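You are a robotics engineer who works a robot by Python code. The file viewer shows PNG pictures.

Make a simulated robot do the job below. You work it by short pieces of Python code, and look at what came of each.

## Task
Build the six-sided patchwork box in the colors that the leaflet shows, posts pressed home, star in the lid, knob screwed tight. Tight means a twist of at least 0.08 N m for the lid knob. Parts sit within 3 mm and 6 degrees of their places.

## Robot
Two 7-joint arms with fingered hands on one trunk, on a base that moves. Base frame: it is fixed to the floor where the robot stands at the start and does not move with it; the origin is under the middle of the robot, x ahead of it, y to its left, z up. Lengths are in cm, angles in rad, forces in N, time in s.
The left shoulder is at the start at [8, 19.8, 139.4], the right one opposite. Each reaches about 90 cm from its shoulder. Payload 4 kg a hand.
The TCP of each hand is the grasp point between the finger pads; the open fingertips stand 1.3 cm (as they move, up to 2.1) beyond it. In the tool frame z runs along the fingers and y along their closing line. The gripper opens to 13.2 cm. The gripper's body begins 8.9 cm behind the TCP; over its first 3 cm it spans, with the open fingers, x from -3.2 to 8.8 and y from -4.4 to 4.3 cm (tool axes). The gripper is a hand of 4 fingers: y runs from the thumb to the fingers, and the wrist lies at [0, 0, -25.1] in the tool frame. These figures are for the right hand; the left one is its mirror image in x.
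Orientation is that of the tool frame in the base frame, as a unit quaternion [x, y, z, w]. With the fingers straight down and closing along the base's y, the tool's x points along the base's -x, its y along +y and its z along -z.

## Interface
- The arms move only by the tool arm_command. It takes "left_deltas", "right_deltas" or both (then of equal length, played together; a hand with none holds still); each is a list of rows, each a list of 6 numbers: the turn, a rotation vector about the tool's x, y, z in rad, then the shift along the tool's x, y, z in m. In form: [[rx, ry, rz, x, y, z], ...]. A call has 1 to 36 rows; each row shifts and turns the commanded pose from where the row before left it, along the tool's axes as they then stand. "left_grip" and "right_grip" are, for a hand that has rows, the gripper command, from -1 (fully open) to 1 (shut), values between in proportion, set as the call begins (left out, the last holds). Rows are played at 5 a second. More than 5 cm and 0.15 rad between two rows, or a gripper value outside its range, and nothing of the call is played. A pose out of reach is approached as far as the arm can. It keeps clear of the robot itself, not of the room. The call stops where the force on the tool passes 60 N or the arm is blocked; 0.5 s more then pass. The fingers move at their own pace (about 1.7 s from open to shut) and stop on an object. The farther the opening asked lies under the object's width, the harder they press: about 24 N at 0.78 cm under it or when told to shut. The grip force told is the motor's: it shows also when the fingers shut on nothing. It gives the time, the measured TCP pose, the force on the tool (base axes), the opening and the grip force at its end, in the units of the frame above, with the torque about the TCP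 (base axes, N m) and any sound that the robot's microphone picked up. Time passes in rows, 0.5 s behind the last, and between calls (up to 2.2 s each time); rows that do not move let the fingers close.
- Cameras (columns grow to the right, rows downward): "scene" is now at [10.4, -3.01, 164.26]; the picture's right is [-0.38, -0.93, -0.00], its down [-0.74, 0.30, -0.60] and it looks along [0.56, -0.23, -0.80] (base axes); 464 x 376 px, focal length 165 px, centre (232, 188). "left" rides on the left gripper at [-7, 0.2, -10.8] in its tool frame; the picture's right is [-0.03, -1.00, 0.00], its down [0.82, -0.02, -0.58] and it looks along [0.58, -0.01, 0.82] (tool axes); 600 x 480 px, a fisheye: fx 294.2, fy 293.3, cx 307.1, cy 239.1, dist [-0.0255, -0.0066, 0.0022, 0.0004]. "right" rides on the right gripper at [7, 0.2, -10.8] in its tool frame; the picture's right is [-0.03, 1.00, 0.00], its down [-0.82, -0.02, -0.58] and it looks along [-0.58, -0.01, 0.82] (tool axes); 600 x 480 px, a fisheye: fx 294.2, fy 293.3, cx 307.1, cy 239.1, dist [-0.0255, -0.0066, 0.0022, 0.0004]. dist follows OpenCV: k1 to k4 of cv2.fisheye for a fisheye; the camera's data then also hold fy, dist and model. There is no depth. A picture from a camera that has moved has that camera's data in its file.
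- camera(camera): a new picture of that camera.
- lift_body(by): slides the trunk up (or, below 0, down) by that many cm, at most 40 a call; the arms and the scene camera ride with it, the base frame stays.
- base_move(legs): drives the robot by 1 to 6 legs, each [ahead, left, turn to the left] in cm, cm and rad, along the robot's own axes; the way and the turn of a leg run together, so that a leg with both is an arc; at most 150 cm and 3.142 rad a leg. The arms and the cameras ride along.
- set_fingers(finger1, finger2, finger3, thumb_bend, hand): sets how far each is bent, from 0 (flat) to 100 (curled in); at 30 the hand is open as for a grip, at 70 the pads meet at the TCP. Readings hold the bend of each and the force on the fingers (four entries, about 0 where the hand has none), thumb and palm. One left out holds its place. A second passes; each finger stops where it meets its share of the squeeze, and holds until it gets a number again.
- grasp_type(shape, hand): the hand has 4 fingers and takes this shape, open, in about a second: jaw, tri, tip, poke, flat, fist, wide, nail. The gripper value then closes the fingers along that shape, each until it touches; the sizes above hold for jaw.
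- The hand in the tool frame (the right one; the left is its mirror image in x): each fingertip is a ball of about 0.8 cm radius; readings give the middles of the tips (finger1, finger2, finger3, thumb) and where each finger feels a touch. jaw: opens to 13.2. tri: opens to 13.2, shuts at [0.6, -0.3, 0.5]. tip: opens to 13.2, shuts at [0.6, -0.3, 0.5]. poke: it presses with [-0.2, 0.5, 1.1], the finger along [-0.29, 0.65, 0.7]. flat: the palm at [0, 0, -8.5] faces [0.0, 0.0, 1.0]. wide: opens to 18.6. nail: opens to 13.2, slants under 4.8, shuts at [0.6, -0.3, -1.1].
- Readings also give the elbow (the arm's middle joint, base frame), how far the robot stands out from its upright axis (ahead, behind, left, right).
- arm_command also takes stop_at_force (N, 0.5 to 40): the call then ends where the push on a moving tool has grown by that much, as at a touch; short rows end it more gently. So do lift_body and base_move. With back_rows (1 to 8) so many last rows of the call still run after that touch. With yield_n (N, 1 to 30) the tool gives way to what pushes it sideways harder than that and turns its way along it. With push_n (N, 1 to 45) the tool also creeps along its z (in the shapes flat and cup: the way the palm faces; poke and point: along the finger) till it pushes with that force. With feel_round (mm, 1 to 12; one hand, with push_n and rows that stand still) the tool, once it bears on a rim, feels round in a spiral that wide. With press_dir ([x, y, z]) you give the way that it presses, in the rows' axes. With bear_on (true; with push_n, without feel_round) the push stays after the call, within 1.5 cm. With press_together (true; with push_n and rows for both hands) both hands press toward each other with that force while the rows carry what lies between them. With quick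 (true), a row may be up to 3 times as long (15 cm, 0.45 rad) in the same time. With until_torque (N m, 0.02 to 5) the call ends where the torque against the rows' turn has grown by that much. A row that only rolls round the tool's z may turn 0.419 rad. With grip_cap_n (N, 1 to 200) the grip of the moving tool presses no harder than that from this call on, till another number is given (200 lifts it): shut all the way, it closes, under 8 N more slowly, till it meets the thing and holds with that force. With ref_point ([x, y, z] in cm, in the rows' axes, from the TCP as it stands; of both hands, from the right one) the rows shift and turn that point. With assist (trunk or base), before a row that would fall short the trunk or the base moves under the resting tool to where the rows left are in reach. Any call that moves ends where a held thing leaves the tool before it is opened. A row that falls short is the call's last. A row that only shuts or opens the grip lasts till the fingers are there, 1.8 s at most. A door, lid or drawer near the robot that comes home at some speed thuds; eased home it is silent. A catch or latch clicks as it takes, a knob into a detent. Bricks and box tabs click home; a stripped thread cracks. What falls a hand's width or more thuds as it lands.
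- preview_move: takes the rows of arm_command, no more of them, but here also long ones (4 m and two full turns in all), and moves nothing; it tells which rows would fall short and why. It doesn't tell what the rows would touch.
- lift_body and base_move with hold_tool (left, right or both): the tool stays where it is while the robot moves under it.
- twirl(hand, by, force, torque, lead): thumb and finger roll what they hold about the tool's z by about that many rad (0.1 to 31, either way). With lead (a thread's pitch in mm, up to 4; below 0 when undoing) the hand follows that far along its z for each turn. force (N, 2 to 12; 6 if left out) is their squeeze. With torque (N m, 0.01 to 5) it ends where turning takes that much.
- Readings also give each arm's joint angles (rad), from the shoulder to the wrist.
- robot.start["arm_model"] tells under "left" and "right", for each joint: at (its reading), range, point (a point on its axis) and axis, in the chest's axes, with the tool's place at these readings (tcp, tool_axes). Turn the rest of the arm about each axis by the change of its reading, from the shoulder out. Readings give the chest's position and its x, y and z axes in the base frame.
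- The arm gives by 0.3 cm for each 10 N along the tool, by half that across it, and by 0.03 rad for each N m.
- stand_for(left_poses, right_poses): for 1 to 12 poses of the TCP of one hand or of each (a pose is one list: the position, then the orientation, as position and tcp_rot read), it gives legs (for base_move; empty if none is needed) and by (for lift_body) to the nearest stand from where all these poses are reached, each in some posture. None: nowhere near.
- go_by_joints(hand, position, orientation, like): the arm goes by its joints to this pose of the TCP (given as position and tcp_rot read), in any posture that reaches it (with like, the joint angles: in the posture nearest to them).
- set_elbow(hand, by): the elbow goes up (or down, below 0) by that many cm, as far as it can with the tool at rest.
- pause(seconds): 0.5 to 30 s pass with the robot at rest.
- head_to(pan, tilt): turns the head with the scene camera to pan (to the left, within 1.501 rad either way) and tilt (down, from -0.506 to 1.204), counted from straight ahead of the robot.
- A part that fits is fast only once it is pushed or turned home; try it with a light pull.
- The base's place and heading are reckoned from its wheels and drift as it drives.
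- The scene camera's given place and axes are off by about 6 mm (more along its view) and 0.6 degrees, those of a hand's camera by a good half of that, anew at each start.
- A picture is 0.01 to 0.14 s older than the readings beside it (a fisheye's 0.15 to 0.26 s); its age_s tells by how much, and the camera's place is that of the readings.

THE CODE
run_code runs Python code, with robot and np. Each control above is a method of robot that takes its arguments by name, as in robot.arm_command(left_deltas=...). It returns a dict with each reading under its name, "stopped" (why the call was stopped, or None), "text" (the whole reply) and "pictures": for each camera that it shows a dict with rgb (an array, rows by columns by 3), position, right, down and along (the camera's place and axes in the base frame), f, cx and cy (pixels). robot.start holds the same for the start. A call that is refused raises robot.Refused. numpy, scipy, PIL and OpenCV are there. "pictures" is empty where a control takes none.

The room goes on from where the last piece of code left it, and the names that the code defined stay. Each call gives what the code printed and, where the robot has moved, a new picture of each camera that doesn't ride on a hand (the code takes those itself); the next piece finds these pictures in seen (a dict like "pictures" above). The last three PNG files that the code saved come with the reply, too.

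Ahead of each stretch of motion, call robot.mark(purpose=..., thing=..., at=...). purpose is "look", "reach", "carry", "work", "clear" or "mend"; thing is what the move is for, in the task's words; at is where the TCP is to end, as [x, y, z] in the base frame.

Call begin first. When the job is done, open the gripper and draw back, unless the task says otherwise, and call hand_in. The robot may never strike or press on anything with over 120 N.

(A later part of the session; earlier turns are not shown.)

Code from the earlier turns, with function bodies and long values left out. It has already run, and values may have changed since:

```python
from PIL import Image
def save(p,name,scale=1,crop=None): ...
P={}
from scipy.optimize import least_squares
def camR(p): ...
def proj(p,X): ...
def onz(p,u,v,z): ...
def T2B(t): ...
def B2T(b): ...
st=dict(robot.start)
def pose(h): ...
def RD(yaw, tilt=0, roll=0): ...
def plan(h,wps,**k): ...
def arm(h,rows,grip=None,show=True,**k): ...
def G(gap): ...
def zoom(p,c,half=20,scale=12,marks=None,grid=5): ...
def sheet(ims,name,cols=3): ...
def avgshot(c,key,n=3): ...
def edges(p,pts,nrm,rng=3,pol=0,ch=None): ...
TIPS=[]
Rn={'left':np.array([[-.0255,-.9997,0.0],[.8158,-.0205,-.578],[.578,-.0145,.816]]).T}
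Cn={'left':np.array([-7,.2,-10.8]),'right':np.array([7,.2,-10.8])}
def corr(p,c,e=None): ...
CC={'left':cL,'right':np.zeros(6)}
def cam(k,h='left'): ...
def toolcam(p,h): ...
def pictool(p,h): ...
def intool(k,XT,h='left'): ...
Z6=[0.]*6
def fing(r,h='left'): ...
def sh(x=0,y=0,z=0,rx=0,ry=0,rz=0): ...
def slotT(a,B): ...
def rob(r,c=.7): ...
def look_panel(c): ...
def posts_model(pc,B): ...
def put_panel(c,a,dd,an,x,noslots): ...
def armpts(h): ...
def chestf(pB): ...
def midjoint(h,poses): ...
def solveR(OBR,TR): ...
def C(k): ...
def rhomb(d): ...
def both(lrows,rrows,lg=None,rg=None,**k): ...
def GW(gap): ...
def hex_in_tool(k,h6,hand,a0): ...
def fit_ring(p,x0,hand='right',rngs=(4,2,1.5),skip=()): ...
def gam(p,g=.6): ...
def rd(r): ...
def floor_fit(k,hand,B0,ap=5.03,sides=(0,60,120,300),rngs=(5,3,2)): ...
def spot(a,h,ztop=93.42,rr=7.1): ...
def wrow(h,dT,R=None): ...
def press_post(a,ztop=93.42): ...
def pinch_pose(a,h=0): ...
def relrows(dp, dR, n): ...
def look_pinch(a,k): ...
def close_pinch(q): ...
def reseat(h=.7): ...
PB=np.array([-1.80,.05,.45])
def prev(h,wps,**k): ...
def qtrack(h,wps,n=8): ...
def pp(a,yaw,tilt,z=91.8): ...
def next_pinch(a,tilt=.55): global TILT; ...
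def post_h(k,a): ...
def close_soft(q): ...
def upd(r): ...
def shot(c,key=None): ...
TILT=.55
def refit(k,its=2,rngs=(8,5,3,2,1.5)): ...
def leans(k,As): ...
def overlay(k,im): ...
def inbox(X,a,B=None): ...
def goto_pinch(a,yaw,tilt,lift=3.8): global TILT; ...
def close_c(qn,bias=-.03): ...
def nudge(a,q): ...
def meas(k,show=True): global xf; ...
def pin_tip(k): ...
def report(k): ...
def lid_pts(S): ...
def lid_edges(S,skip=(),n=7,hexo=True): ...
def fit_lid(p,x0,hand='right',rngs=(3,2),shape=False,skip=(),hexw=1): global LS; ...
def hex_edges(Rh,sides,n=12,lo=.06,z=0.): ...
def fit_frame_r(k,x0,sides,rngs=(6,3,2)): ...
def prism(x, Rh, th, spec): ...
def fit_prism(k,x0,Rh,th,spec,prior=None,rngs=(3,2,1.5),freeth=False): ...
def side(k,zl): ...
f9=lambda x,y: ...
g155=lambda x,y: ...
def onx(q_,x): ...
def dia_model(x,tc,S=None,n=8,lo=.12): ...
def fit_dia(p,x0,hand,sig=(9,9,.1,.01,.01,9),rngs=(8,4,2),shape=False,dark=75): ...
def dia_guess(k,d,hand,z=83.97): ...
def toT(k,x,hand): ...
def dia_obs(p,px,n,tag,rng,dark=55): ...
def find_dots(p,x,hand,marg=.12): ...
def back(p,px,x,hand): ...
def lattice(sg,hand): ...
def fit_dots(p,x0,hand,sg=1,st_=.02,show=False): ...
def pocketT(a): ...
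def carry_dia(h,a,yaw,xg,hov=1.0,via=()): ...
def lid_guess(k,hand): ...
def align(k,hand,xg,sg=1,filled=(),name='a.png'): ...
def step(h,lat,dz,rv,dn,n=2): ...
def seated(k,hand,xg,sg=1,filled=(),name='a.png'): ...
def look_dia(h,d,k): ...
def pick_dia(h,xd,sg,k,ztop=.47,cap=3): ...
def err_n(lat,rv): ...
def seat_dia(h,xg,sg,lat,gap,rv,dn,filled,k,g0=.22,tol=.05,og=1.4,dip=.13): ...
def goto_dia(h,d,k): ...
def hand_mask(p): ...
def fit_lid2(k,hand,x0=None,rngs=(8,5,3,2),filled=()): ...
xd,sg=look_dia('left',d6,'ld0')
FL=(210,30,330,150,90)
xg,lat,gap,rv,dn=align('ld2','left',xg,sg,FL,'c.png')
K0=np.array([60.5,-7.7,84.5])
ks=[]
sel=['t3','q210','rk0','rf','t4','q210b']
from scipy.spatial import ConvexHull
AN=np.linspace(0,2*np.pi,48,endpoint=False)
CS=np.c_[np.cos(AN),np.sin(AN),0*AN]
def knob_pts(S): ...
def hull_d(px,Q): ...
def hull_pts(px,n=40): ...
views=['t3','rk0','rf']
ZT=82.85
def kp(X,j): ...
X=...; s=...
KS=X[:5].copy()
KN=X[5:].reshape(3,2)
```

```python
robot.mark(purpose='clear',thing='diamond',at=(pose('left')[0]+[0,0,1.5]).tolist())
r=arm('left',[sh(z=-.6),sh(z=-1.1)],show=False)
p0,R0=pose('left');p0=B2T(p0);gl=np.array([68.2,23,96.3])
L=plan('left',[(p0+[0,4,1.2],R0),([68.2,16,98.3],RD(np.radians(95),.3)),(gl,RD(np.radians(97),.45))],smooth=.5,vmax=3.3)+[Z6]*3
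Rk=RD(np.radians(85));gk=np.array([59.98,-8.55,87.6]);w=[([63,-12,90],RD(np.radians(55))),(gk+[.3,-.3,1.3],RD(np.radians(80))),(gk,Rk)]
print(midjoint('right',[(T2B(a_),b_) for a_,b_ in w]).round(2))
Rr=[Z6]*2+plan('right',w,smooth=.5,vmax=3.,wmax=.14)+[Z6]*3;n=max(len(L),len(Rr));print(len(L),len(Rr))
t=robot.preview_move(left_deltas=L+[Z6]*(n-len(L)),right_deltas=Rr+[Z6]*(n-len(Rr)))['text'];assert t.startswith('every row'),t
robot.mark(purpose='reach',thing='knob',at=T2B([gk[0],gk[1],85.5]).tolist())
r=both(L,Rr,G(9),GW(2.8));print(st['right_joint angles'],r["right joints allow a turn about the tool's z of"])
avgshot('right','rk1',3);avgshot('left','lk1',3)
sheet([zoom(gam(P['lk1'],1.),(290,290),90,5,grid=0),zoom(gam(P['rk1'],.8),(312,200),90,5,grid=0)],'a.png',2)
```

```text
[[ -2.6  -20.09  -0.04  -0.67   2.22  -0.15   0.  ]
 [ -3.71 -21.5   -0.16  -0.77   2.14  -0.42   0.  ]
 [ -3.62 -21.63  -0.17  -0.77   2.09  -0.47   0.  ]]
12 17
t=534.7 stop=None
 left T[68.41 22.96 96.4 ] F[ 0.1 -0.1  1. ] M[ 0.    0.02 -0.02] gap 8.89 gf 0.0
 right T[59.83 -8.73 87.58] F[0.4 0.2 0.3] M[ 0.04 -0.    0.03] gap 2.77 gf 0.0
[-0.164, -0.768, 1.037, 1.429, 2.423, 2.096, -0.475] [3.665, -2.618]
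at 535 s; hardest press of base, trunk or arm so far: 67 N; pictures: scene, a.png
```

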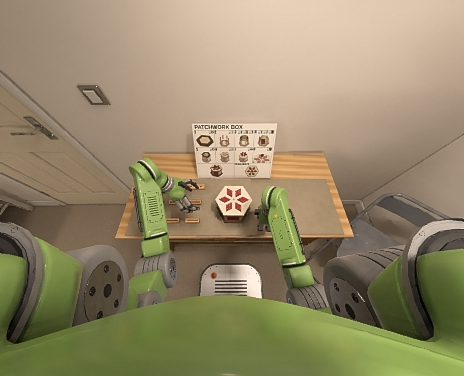

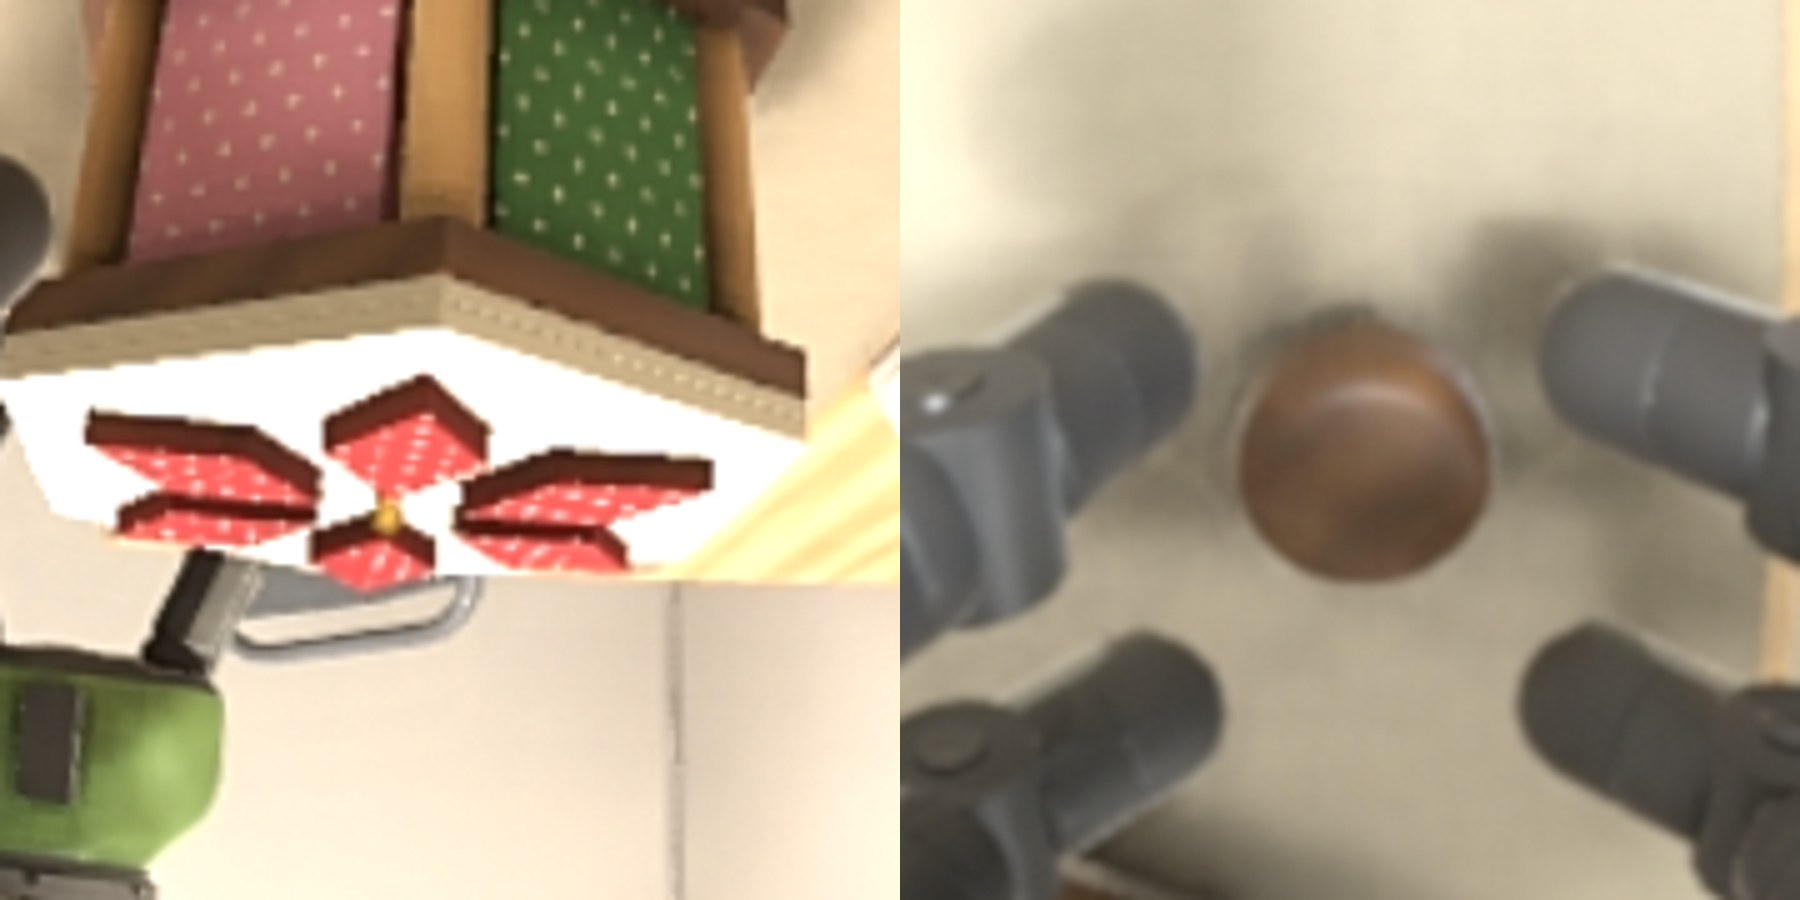

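```python
import inspect
p=avgshot('right','rk1',4);p['hand_name']='right'
tc=toolcam(p,'right');t,Rt=pictool(p,'right')
print(B2T(t),B2T(pose('right')[0]))
head,stem=knob_pts(KS)
x0=intool('rk1',np.array([59.98,-8.55,82.85]),'right');print('guess base in tool',x0)
up=Rt.T@np.array([0,0,1.]);print('up in tool',up)
def kn_fit(p,tc,x0,up,rngs=(6,3,2),zsd=.05,part='head'):
    e1=np.cross(up,[0,1,0]);e1/=np.linalg.norm(e1);Rk=np.c_[e1,np.cross(up,e1),up]
    x=np.array(x0,float);M=hand_mask(p)
    for rng in rngs:
        px=proj(tc,head@Rk.T+x);q,n=hull_pts(px,60)
        c=px.mean(0);n*=np.sign(((q-c)*n).sum(1))[:,None]
        e,w=edges(p,q,n,rng,0)
        ok=w>4
        s=least_squares(lambda x:np.r_[rob(hull_d(proj(tc,head@Rk.T+x),e[ok]),.4),.3*((x-x0)@up)/zsd],x);x=s.x
    return x,e[ok],hull_d(proj(tc,head@Rk.T+x),e[ok]),hull_pts(proj(tc,head@Rk.T+x),60)[0]
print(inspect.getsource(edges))
x,e,res,m=kn_fit(p,tc,x0,up)
print(x,np.median(abs(res)),len(e))
save(sheet([zoom(p,(314,205),50,7,marks=m),zoom(p,(314,205),50,7,marks=e)]) ,'a.png') if False else None
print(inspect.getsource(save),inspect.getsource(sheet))
```

```text
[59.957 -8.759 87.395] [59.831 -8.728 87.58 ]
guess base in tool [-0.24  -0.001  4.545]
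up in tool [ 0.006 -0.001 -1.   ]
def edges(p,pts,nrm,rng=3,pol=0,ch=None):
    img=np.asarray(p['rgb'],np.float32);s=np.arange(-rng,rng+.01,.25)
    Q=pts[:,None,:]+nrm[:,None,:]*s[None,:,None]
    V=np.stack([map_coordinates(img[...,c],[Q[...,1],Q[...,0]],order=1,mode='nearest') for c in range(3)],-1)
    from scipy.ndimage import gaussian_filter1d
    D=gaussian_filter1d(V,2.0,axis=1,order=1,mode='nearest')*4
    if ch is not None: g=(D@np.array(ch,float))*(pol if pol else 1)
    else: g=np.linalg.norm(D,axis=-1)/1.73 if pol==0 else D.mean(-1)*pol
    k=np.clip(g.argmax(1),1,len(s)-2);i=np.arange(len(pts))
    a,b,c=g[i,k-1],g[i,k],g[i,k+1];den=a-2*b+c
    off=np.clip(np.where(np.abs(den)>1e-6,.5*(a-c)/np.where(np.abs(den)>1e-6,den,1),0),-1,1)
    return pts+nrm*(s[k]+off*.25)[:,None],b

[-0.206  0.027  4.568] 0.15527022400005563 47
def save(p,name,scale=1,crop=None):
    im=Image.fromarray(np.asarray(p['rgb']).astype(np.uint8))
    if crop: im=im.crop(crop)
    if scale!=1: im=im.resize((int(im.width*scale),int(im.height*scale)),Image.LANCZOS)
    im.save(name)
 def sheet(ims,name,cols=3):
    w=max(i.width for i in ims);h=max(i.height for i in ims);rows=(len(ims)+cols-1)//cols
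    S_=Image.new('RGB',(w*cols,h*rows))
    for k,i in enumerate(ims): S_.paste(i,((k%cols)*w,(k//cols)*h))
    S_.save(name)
at 535 s; hardest press of base, trunk or arm so far: 67 N; pictures: none, as the robot has not moved
```

```python
sheet([zoom(p,(314,205),50,7,marks=m),zoom(p,(314,205),50,7,marks=e)],'a.png',2)
save(p,'b.png',1.5)
r=robot.pause(seconds=0.5) if False else None
print({k:v for k,v in st.items() if k.startswith('right_')})
```

```text
{'right_position': [52.02, -30.82, 87.58], 'right_tcp_rot': [-0.52, 0.854, -0.002, -0.001], 'right_contact_force': [0.4, 0.0, 0.3], 'right_torque': [0.04, -0.02, 0.03], 'right_finger_gap': 2.77, 'right_finger_force': 0.0, 'right_shape': 'wide', 'right_bend': [62.0, 62.0, 62.0, 62.0], 'right_finger forces': [0.0, 0.0, 0.0, 0.0, 0.1, 0.0], 'right_fingertips': [[1.81, 2.19, 0.45], [-1.82, 2.21, 0.48], [-1.83, -2.23, 0.47], [1.95, -2.17, 0.59]], 'right_joint angles': [-0.164, -0.768, 1.037, 1.429, 2.423, 2.096, -0.475], 'right_elbow': [22.21, -23.46, 112.34], 'right_mean force': [-0.07, 0.2, -0.19], 'right_touch': [None, None, [-2.12, -2.24, 0.74], None]}
at 535 s; hardest press of base, trunk or arm so far: 67 N; pictures: a.png, b.png
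```

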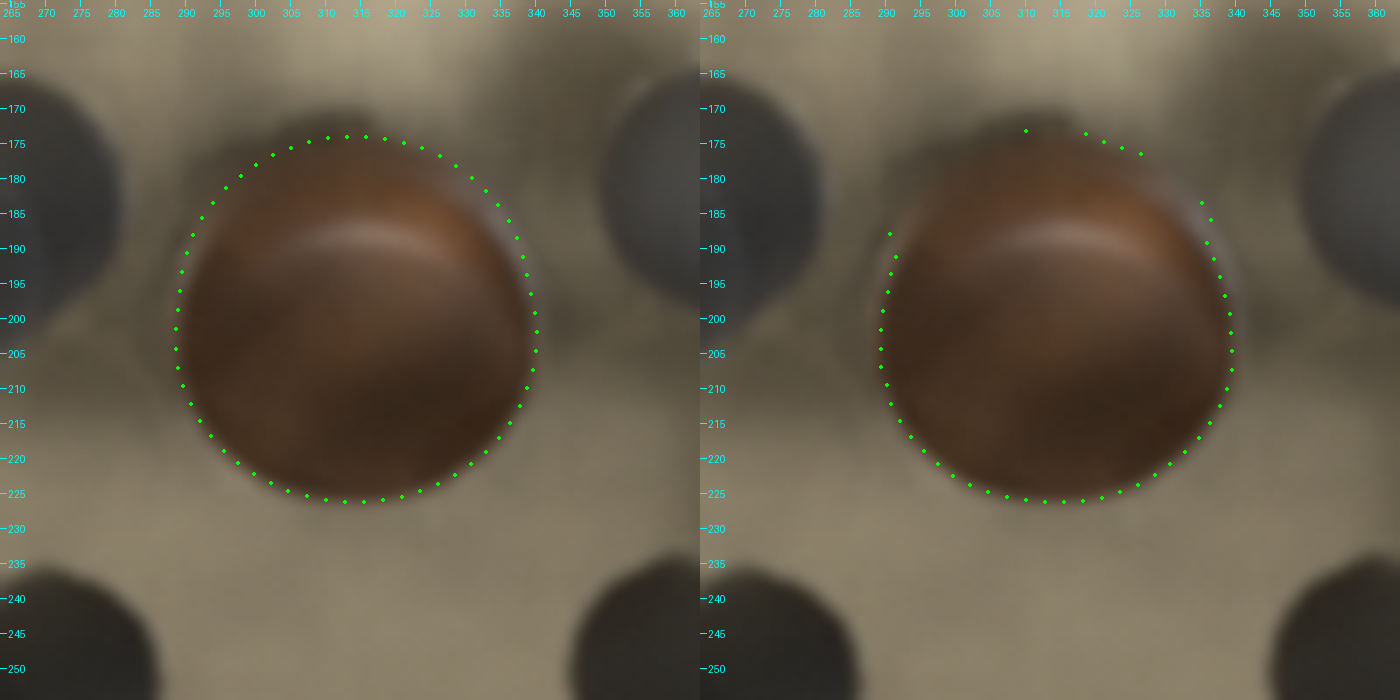

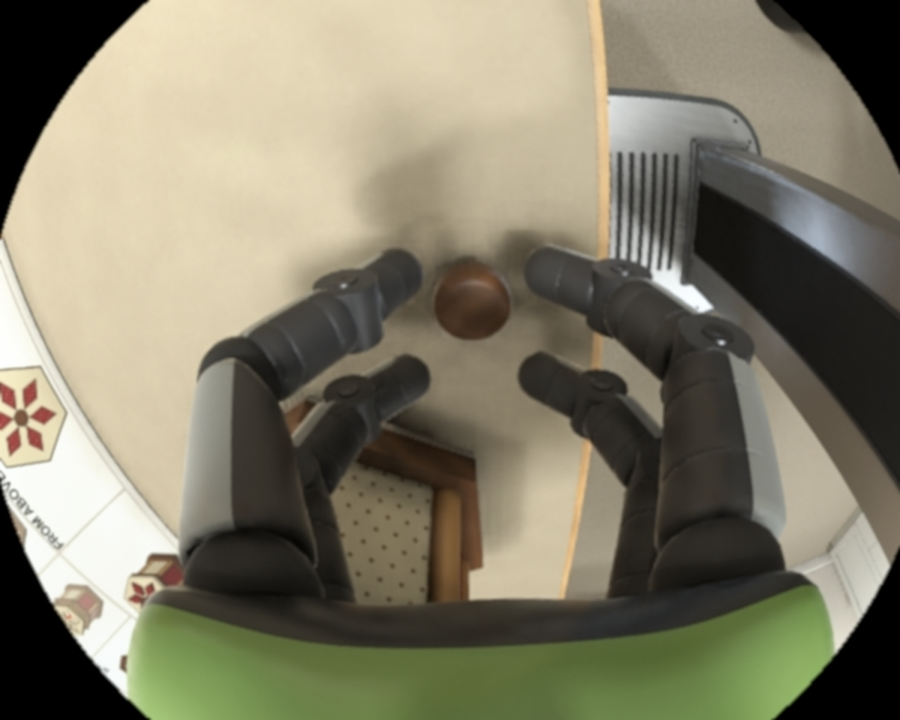

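```python
print(Cn,Rn['right'],CC)
pr,Rr=pose('right');print('cam in tool',Rr.T@(p['position']-pr), (Rr.T@camR(p)).round(4))
pl,Rl=pose('left');q=shot('left');print('left cam in tool',Rl.T@(q['position']-pl))
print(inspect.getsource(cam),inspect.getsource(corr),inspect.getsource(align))
print(tc['position'])
print([k for k in P if k.startswith('r')][-25:])
```

```text
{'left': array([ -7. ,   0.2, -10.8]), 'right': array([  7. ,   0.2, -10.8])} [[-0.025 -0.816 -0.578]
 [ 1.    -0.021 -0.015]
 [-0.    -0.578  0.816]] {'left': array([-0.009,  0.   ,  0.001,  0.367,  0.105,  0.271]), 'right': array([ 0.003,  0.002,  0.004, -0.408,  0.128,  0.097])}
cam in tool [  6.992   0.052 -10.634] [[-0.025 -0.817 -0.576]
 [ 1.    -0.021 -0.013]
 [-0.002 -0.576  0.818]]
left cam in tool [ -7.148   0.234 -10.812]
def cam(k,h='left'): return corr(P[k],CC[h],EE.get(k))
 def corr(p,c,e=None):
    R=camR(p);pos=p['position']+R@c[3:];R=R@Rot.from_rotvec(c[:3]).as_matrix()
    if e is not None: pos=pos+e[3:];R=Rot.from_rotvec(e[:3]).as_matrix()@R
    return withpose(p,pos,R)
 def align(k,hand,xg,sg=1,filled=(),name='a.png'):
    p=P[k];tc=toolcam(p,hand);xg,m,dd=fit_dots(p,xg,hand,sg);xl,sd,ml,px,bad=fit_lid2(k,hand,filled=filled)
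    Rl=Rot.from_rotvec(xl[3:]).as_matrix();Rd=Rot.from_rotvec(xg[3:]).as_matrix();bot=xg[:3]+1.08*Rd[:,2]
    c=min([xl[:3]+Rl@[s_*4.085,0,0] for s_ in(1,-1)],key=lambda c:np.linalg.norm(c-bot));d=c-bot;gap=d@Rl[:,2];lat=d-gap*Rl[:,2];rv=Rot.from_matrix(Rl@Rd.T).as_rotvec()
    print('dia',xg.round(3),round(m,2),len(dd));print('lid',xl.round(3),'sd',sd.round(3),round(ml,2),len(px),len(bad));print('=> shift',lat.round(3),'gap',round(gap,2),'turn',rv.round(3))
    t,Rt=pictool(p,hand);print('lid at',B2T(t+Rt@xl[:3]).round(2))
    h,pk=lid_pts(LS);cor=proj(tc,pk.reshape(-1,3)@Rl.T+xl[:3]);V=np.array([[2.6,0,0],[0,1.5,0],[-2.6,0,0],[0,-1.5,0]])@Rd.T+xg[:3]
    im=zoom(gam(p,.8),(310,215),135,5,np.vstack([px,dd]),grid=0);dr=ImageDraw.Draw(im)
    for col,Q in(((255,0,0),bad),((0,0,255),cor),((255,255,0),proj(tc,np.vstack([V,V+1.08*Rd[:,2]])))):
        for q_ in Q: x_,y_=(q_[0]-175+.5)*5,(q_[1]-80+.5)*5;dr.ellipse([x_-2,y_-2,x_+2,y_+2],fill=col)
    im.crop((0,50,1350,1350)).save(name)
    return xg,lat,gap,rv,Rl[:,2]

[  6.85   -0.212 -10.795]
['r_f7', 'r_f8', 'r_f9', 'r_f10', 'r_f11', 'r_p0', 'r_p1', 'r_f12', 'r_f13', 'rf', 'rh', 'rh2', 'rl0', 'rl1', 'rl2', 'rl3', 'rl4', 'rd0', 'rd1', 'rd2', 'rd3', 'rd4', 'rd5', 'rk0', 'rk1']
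at 535 s; hardest press of base, trunk or arm so far: 67 N; pictures: none, as the robot has not moved
```

```python
pr,Rr=pose('right');d=np.array([-.22,.02,2.0])
robot.mark(purpose='reach',thing='knob',at=list((pr+Rr@d).round(2)))
r=arm('right',[sh(*(d*[.5,.5,.3])),sh(*(d*[.4,.4,.35])),sh(*(d*[.1,.1,.25])),sh(*(d*[0,0,.1]))]+[Z6]*3,stop_at_force=3.)
p=avgshot('right','rk2',4);p['hand_name']='right';tc=toolcam(p,'right')
x,e,res,m=kn_fit(p,tc,x-d,up,zsd=.1);print(x,np.median(abs(res)),len(e))
tips=np.array(r['right_fingertips']);mk=[]
for tp in tips:
    v=tp-tc['position'];v/=np.linalg.norm(v);a=np.cross(v,[0,1,0]);a/=np.linalg.norm(a);b=np.cross(v,a)
    mk.append(proj(tc,tp+.8*(np.outer(np.cos(np.arange(0,6.28,.2)),a)+np.outer(np.sin(np.arange(0,6.28,.2)),b))))
zoom(gam(p,.7),(314,220),90,6,marks=np.vstack([m]+mk)).save('a.png');print(tips)
```

```text
t=536.4 stop=None
 right T[60.01 -8.46 85.48] F[0.4 0.2 0. ] M[-0.02  0.01  0.  ] gap 2.77 gf 0.0
{'left_mean force': [-0.06, 0.04, 0.15], 'right_mean force': [-0.13, -0.31, 0.08], "right joints allow a turn about the tool's z of": [3.491, -2.618], 'hardest press of base, trunk or arm so far': '67 N', 'stops so far': 2}
[-0.008  0.091  2.663] 0.18608663708374706 51
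[[ 1.81  2.19  0.45]
 [-1.82  2.21  0.48]
 [-1.83 -2.23  0.47]
 [ 1.95 -2.17  0.59]]
at 536 s; hardest press of base, trunk or arm so far: 67 N; pictures: scene, a.png
```

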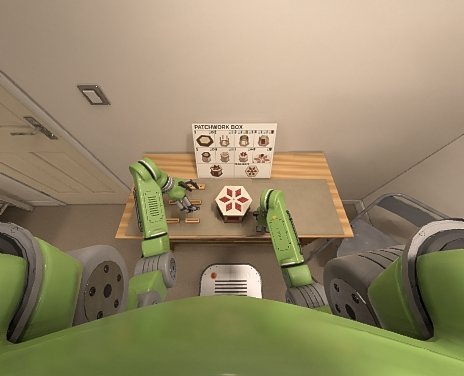

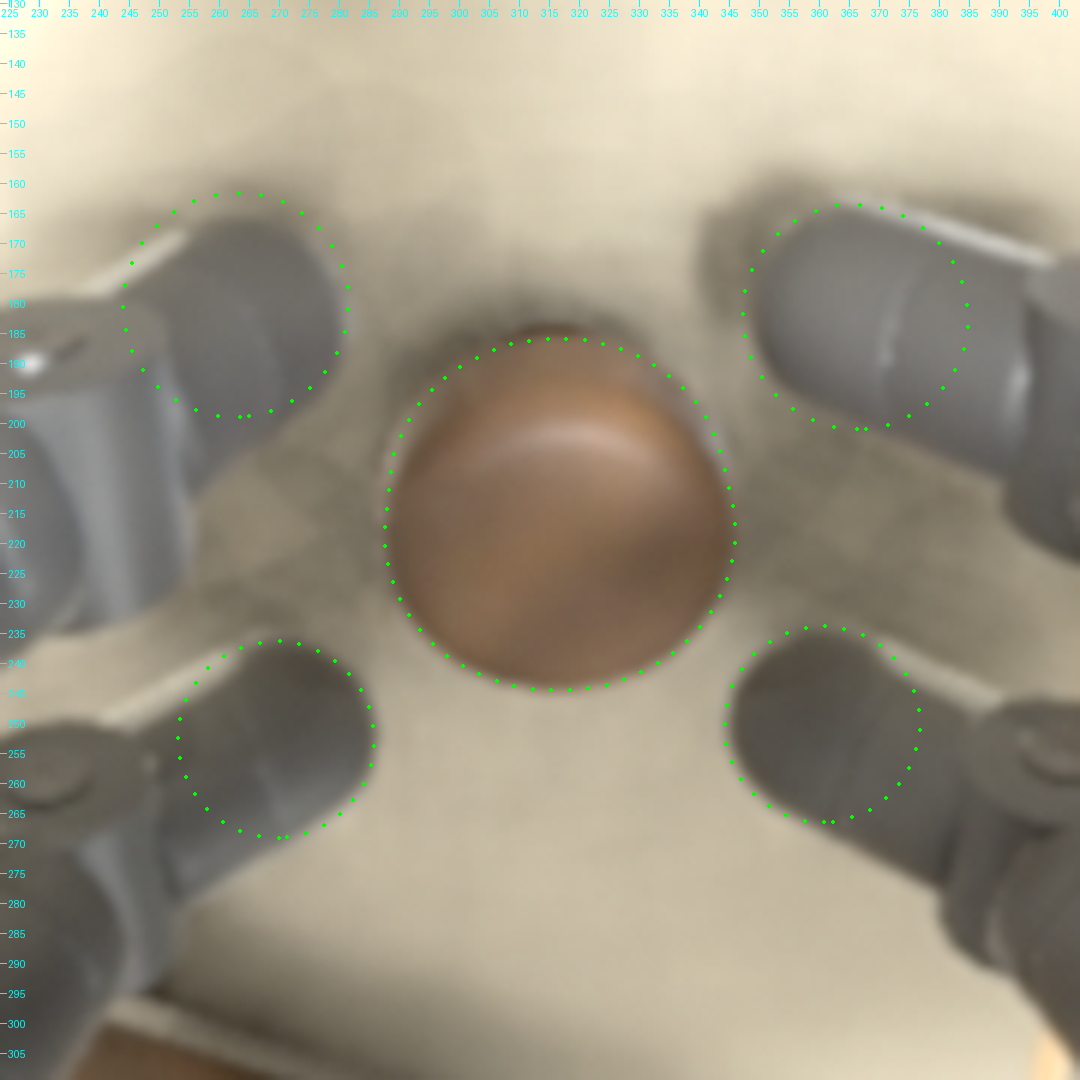

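```python
r=arm('right',[sh(y=.05)]+[Z6]*6,grip=1,grip_cap_n=16)
fing(r,'right')
p=avgshot('right','rk3',4);p['hand_name']='right';tc=toolcam(p,'right')
def tipmarks(r,tc):
    mk=[]
    for tp in np.array(r['right_fingertips']):
        v=tp-tc['position'];v/=np.linalg.norm(v);a=np.cross(v,[0,1,0]);a/=np.linalg.norm(a);b=np.cross(v,a)
        mk.append(proj(tc,tp+.8*(np.outer(np.cos(np.arange(0,6.28,.2)),a)+np.outer(np.sin(np.arange(0,6.28,.2)),b))))
    return np.vstack(mk)
x3,e,res,m=kn_fit(p,tc,x,up,rngs=(3,2),zsd=.05);print(x3,np.median(abs(res)),len(e))
zoom(gam(p,.7),(314,220),90,6,marks=np.vstack([m,tipmarks(r,tc)])).save('a.png')
```

```text
t=539.1 stop=None
 right T[60.   -8.46 85.48] F[ 1.   0.1 -0.2] M[-0.01 -0.01 -0.01] gap 0.0 gf 11.5
{'left_mean force': [0.02, 0.02, 0.01], 'right_mean force': [0.01, 0.07, 0.2], "right joints allow a turn about the tool's z of": [3.491, -2.618], 'hardest press of base, trunk or arm so far': '67 N', 'stops so far': 2}
{'finger_gap': 0.0, 'finger_force': 11.5, 'bend': [70.0, 71.0, 71.0, 70.0], 'finger forces': [0.0, 0.0, 0.0, 0.0, 0.0, 0.0], 'fingertips': [[1.79, 0.69, 0.5], [-1.86, 0.64, 0.48], [-1.77, -0.52, 0.53], [1.92, -0.3, 0.48]]}
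[-0.133  0.124  2.723] 0.17489591635595048 22
at 539 s; hardest press of base, trunk or arm so far: 67 N; pictures: scene, a.png
```

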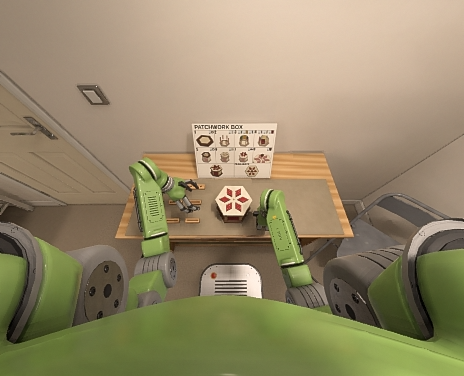

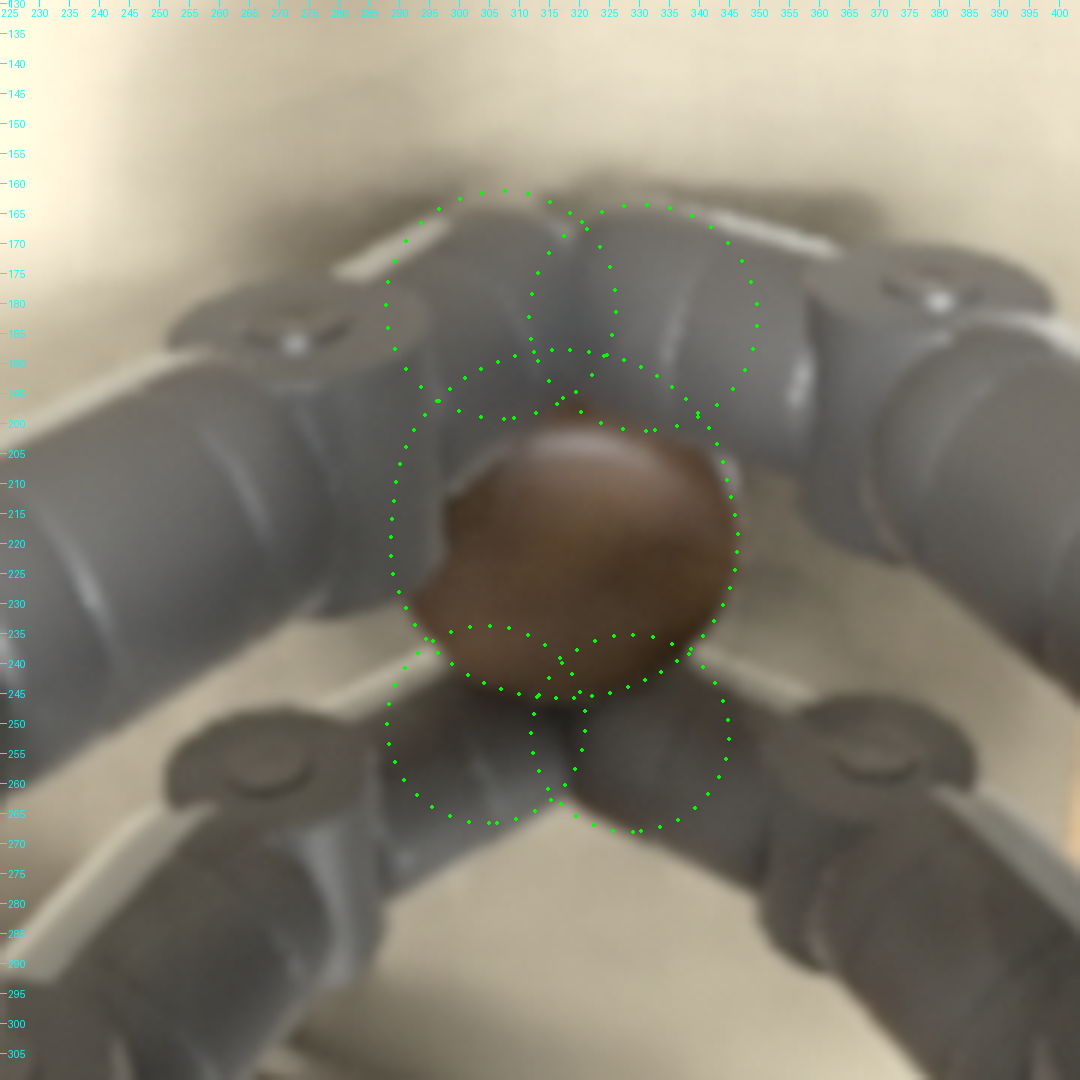

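```python
p=avgshot('right','rk3',10);p['hand_name']='right'
def stretch(p,c,half,g=.6):
    a=np.asarray(p['rgb'],np.float32);x0,y0=int(c[0])-half,int(c[1])-half;s=a[y0:y0+2*half,x0:x0+2*half];lo,hi=np.percentile(s,.5),np.percentile(s,80)
    q=dict(p);q['rgb']=255*np.clip((a-lo)/(hi-lo),0,1.2)**g/1.12;return q
sheet([zoom(stretch(P['rk2'],(316,218),45),(316,218),45,8),zoom(stretch(p,(316,218),45),(316,218),45,8)],'a.png',2)
q=avgshot('left','lk2',3);save(q,'b.png',1.6)
print(proj(cam('lk2'),T2B(np.array([[60,-8.5,85.]]))))
print([k for k in P if 'k' in k])
```

```text
[[222.747 259.897]]
['k_green', 'k_yellow', 'k_blue', 'p_pink', 'k_pink', 'm_pink', 'n_pink', 'k_cream', 'k_red', 'rk0', 'rk1', 'lk1', 'rk2', 'rk3', 'lk2']
at 539 s; hardest press of base, trunk or arm so far: 67 N; pictures: a.png, b.png
```

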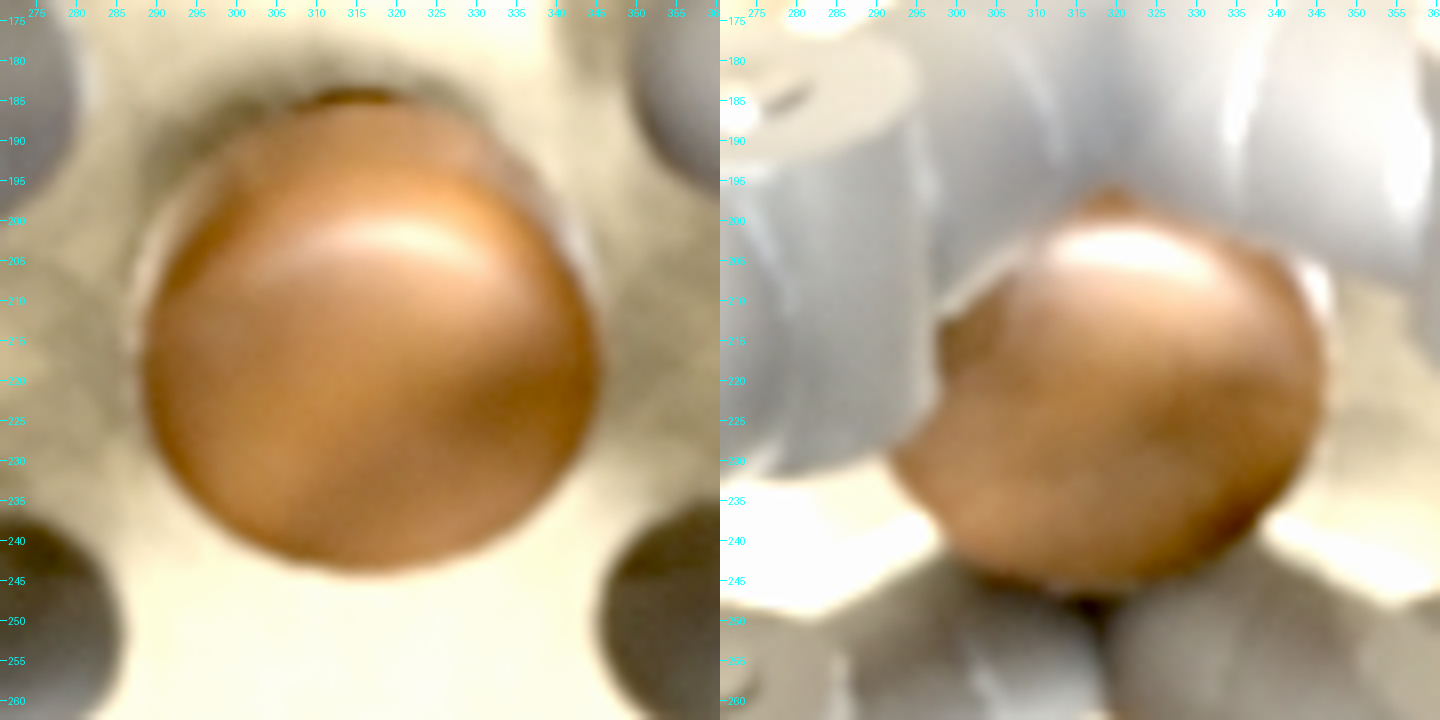

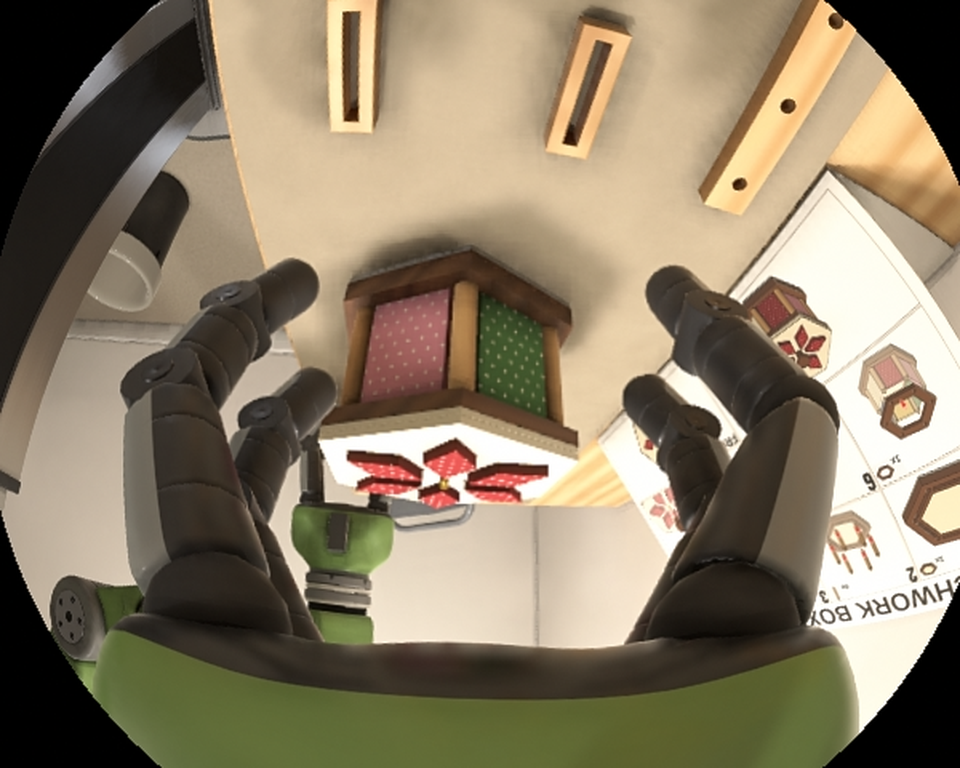

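```python
print(st['left_fingertips'],st['left_finger_gap'])
names=[k for k,v in globals().items() if not k.startswith('_') and not callable(v) and not inspect.ismodule(v)]
print(names)
for k in names:
    v=globals()[k]
    if isinstance(v,dict) and 'right_fingertips' in v: print(k,v.get('time_s'),[ (v.get(h+'_shape'),v.get(h+'_finger_gap'),v.get(h+'_fingertips')) for h in('left','right')])
```

```text
[[-1.76, 5.2, 0.6], [1.76, 5.35, 0.6], [1.8, -5.3, 0.58], [-1.9, -5.24, 0.51]] 8.89
['robot', 'seen', 'P', 'c', 'r', 'S', 'Rr', 'n', 'a', 'b', 'TH', 'RT', 'L', 'X', 'zz', 'AM', 'dz', 'out', 'd', 'q', 'e', 'yaw', 'st', 'v', 'S1', 'rows', 'pv', 'p', 'ims', 'S2', 'wps', 'p0', 'R0', 'ps', 'tips', 'A', 'k', 't', 'R', 'tp', 'TIPS', 'rad', 'x', 'm', 'to', 'H1', 'OBS', 'Rn', 'U_', 'V_', 'Cn', 'TL', 'cL', 'Bh', 'Fh', 'Pp', 'EE', 'man', 'CC', 'pc', 'Z6', 'h', 'tgt', 'RED', 'hs', 'L_', 'T', 'im', 'z0', 'tc', 'pts', 'Y90', 'tip', 'H', 'ok', 'zt', 't_', 'H_', 'zp', 'PAN', 'ZP', 'PW', 'PT_', 'Bnew', 's', 'Bold', 'ALLH', 'Hh', 'bt', 'HP', 'dd', 'an', 'dn', 'ns', 's1', 's2', 'an_', 'zg', 'Rt', 'zh', 'TR', 'toR', 'FH', 'FH1', 'OBR', 'LO', 'Lh', 'z', 'Fyaw', 'lrows', 'rrows', 'r_', 'Ry', 'px', 'xf', 'm1', 'm2', 'x0', 'y0', 'x1', 'y1', 'w', 'cc', 'i', 'fprev', 'pa', 'pb', 'Rp', 'off', 'offT', 'xb', 'xr', 'fc', 'BR', 'p1', 'R1', 'BL', 'YAW', 'g', 'er', 'et', 'sg', 'imp', 'TILT', 'PB', 'dR', 'dp', 'res', 'o', 'am', 'tilt', 'g2', 'R2', 'Q', 'B', 'D', 'pq', 'nm', 'it', 'qx', 'HEARD', 'qn', 'pe', 'RL', 'gl', 'Rf', 'gr', 'pins', 'holes', 'pf', 'sh30', 'xx', 'ks', 'Rl', 'obs_h', 'obs_p', 'LS', 'xl', 'gc', 'R0_', 'pol', 'Rh', 'rng', 'RO', 'c0', 'xF', 'SF', 'SL', 'xL', 'x4', 'LID', 'S_', 'bl', 'br', 'q_', 'd1', 'd2', 'v0', 'DI', 'Rd', 'DS', 'REDN', 'allpx', 'j', 'xd', 'xa', 'xs_', 'da', 'qa', 'db',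 'qb', 'xg', 'lat', 'gap', 'rv', 'dr', 'x_', 'y_', 'Rk', 'gk', 'mj', 'dl', 'FL', 'd6', 'xl_', 'sd', 'ml', 'bad', 'K0', 'dv', 'dist', 'el', 'sel', 'AN', 'CS', 'views', 'KS', 'ZT', 'obs', 'n2', 'e2', 'w2', 'ok2', 'KN', 'head', 'stem', 'up', 'pr', 'pl', 'mk', 'x3']
r 539.1 [('tri', 8.89, [[-1.76, 5.2, 0.6], [1.76, 5.35, 0.6], [1.8, -5.3, 0.58], [-1.9, -5.24, 0.51]]), ('wide', 0.0, [[1.79, 0.69, 0.5], [-1.86, 0.64, 0.48], [-1.77, -0.52, 0.53], [1.92, -0.3, 0.48]])]
st 539.1 [('tri', 8.89, [[-1.76, 5.2, 0.6], [1.76, 5.35, 0.6], [1.8, -5.3, 0.58], [-1.9, -5.24, 0.51]]), ('wide', 0.0, [[1.79, 0.69, 0.5], [-1.86, 0.64, 0.48], [-1.77, -0.52, 0.53], [1.92, -0.3, 0.48]])]
v 539.1 [('tri', 8.89, [[-1.76, 5.2, 0.6], [1.76, 5.35, 0.6], [1.8, -5.3, 0.58], [-1.9, -5.24, 0.51]]), ('wide', 0.0, [[1.79, 0.69, 0.5], [-1.86, 0.64, 0.48], [-1.77, -0.52, 0.53], [1.92, -0.3, 0.48]])]
at 539 s; hardest press of base, trunk or arm so far: 67 N; pictures: none, as the robot has not moved
```

```python
print(TIPS,PB,TILT);print(views,KN,ZT)
ims=[]
for vv in views:
    k=vv[0] if isinstance(vv,(tuple,list)) else vv
    hnd='right' if k.startswith('r') else 'left'
    try:
        c_=cam(k,hnd);pxk=proj(c_,T2B(np.array([[60,-8.5,84.1]])))[0];dist_=np.linalg.norm(c_['position']-T2B(np.array([60,-8.5,84.1])));hf=int(294*2.6/dist_)
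        ims.append(zoom(gam(P[k],.8),pxk,hf,max(2,400//(2*hf)),grid=0));print(k,B2T(c_['position']).round(1),dist_)
    except Exception as ex: print(k,ex)
sheet(ims,'a.png',3)
```

```text
[(array([-1.78,  2.78,  0.52]), array([234.535, 177.624,   0.062])), (array([1.78, 2.78, 0.52]), array([241.696, 246.807,   0.057])), (array([ 1.78, -2.78,  0.52]), array([355.61 , 249.214,   0.056])), (array([-1.78, -2.78,  0.52]), array([366.401, 180.128,   0.064])), (array([-1.8,  7.4,  0.5]), array([143.05 , 180.956,   0.047])), (array([1.8, 7.4, 0.5]), array([157.722, 245.657,   0.052])), (array([ 1.8, -7.4,  0.5]), array([441.745, 251.26 ,   0.053])), (array([-1.8, -7.4,  0.5]), array([460.407, 187.553,   0.058]))] [-1.8   0.05  0.45] 0.47
['t3', 'rk0', 'rf'] [[60.215 -8.389]
 [59.975 -8.619]
 [59.878 -8.536]] 82.85
t3 [58.6  9.8 98.8] 23.49940040111739
rk0 [ 61.2 -17.3 100.7] 18.796962840591366
rf [ 66.1 -27.9 106.8] 30.447380544670466
at 539 s; hardest press of base, trunk or arm so far: 67 N; pictures: a.png
```

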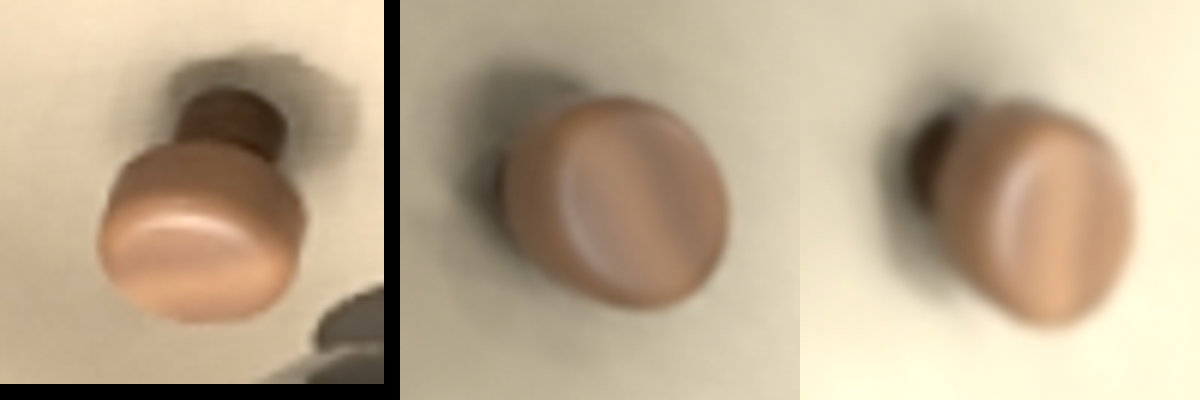

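```python
import cv2
def reg(a,b,box):
    x0,y0,x1,y1=box;A=np.asarray(a['rgb'],np.float32).mean(2)[y0:y1,x0:x1];B=np.asarray(b['rgb'],np.float32).mean(2)[y0:y1,x0:x1]
    W=np.eye(2,3,dtype=np.float32)
    try: cc,W=cv2.findTransformECC(A,B,W,cv2.MOTION_TRANSLATION,(3,200,1e-6),None,3)
    except Exception as e: return None
    return W[:,2].round(2),round(cc,3)
for nm,bx in dict(edge=(385,40,430,120),leaf=(20,230,70,300),box=(260,300,350,390),base=(420,70,520,140),knobR=(325,212,350,238),knobtop=(304,203,338,238)).items(): print(nm,reg(P['rk2'],P['rk3'],bx))
sheet([Image.fromarray(np.clip(gam(P[k],.8)['rgb'],0,255).astype(np.uint8)).resize((900,720)) for k in('rk2','rk3')],'a.png',2)
```

```text
edge (array([-0.05,  0.06], dtype=float32), 0.996)
leaf (array([0.06, 0.06], dtype=float32), 0.996)
box (array([0.06, 0.07], dtype=float32), 0.996)
base (array([0.03, 0.06], dtype=float32), 1.0)
knobR (array([-1.47,  3.93], dtype=float32), 0.79)
knobtop (array([0.8 , 1.86], dtype=float32), 0.971)
at 539 s; hardest press of base, trunk or arm so far: 67 N; pictures: a.png
```

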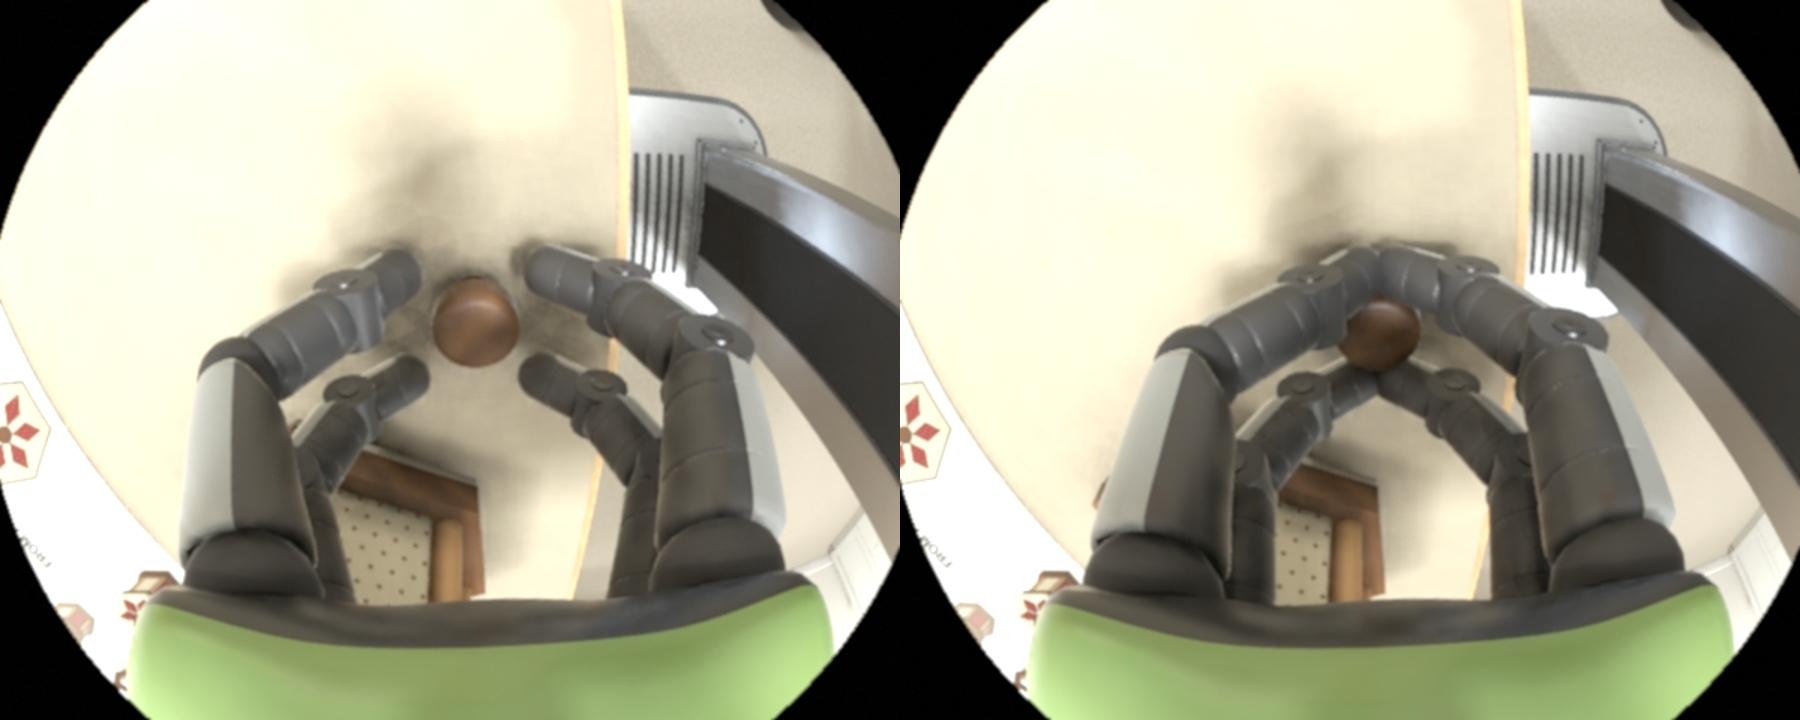

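```python
pr,Rr=pose('right')
# clearance of the fully opened hand from the box
cor=np.array([[x_,y_,z_] for x_ in(-2.7,2.7) for y_ in np.linspace(-8.2,8.2,9) for z_ in(1.3,-8)]);cT=B2T((pr+cor@Rr.T).T).T if False else np.array([B2T(pr+Rr@c_) for c_ in cor])
nrm=np.array([[np.cos(-.04+i*np.pi/3),np.sin(-.04+i*np.pi/3)] for i in range(6)])
print('clear',((cT[:,:2]-[68.5,4.9])@nrm.T).max(1).min()-8.9*.866)
d=np.array([-.11-1.85,.05,.1])
robot.mark(purpose='reach',thing='knob',at=list((pr+Rr@d).round(2)))
print(robot.preview_move(right_deltas=[sh(*d)])['text'][:200])
```

```text
clear 2.292861822468483
every row is in reach
right fingertips at the last pose, as now bent (base frame): [[51.6, -30.1, 84.9], [53.4, -26.9, 84.9], [54.2, -27.4, 84.9], [52.5, -30.6, 84.9]]
at 539 s; hardest press of base, trunk or arm so far: 67 N; pictures: scene
```

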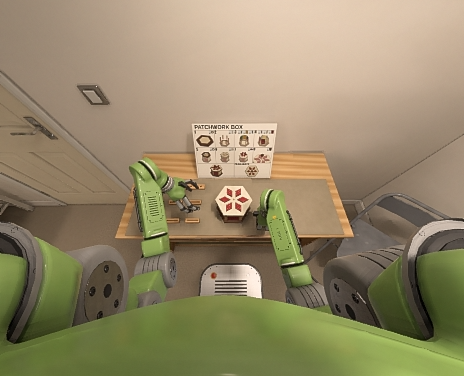

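```python
r=upd(robot.grasp_type(shape='tip',hand='right'));fing(r,'right')
assert not r['stopped']
rows=[Z6]*2+[sh(*(d*f)) for f in(.08,.2,.28,.26,.18)]+[Z6]*4
r=arm('right',rows,grip=G(3.5));fing(r,'right')
p=avgshot('right','rk4',4);p['hand_name']='right';tc=toolcam(p,'right')
x4,e,res,m=kn_fit(p,tc,np.array([-.11,.12,2.66])-d,up,rngs=(5,3,2),zsd=.05);print(x4,np.median(abs(res)),len(e))
zoom(gam(p,.7),(314,205),90,6,marks=np.vstack([m,tipmarks(r,tc)])).save('a.png')
```

```text
{'finger_gap': 12.49, 'finger_force': 0.1, 'bend': [34.0, 32.0, 32.0, 32.0], 'finger forces': [0.1, 0.0, 0.0, 0.0, 0.1, 0.1], 'fingertips': [[1.8, 6.68, 0.78], [-1.77, 7.08, 0.66], [-1.84, -7.02, 0.75], [1.88, -6.99, 0.71]]}
t=544.1 stop=None
 right T[59.87 -6.58 85.5 ] F[-0.5 -0.4 -0.5] M[-0.03 -0.    0.  ] gap 3.48 gf 0.0
{'left_mean force': [-0.08, 0.1, -0.1], 'right_mean force': [0.33, 0.22, -0.27], "right joints allow a turn about the tool's z of": [3.491, -2.793], 'hardest press of base, trunk or arm so far': '67 N', 'stops so far': 2}
{'finger_gap': 3.48, 'finger_force': 0.0, 'bend': [60.0, 59.0, 60.0, 59.0], 'finger forces': [0.0, 0.0, 0.1, 0.1, 0.0, 0.1], 'fingertips': [[1.82, 2.5, 0.49], [-1.85, 2.47, 0.46], [-1.75, -2.57, 0.52], [1.82, -2.6, 0.54]]}
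[1.87  0.003 2.397] 0.31373308478964645 43
at 544 s; hardest press of base, trunk or arm so far: 67 N; pictures: scene, a.png
```

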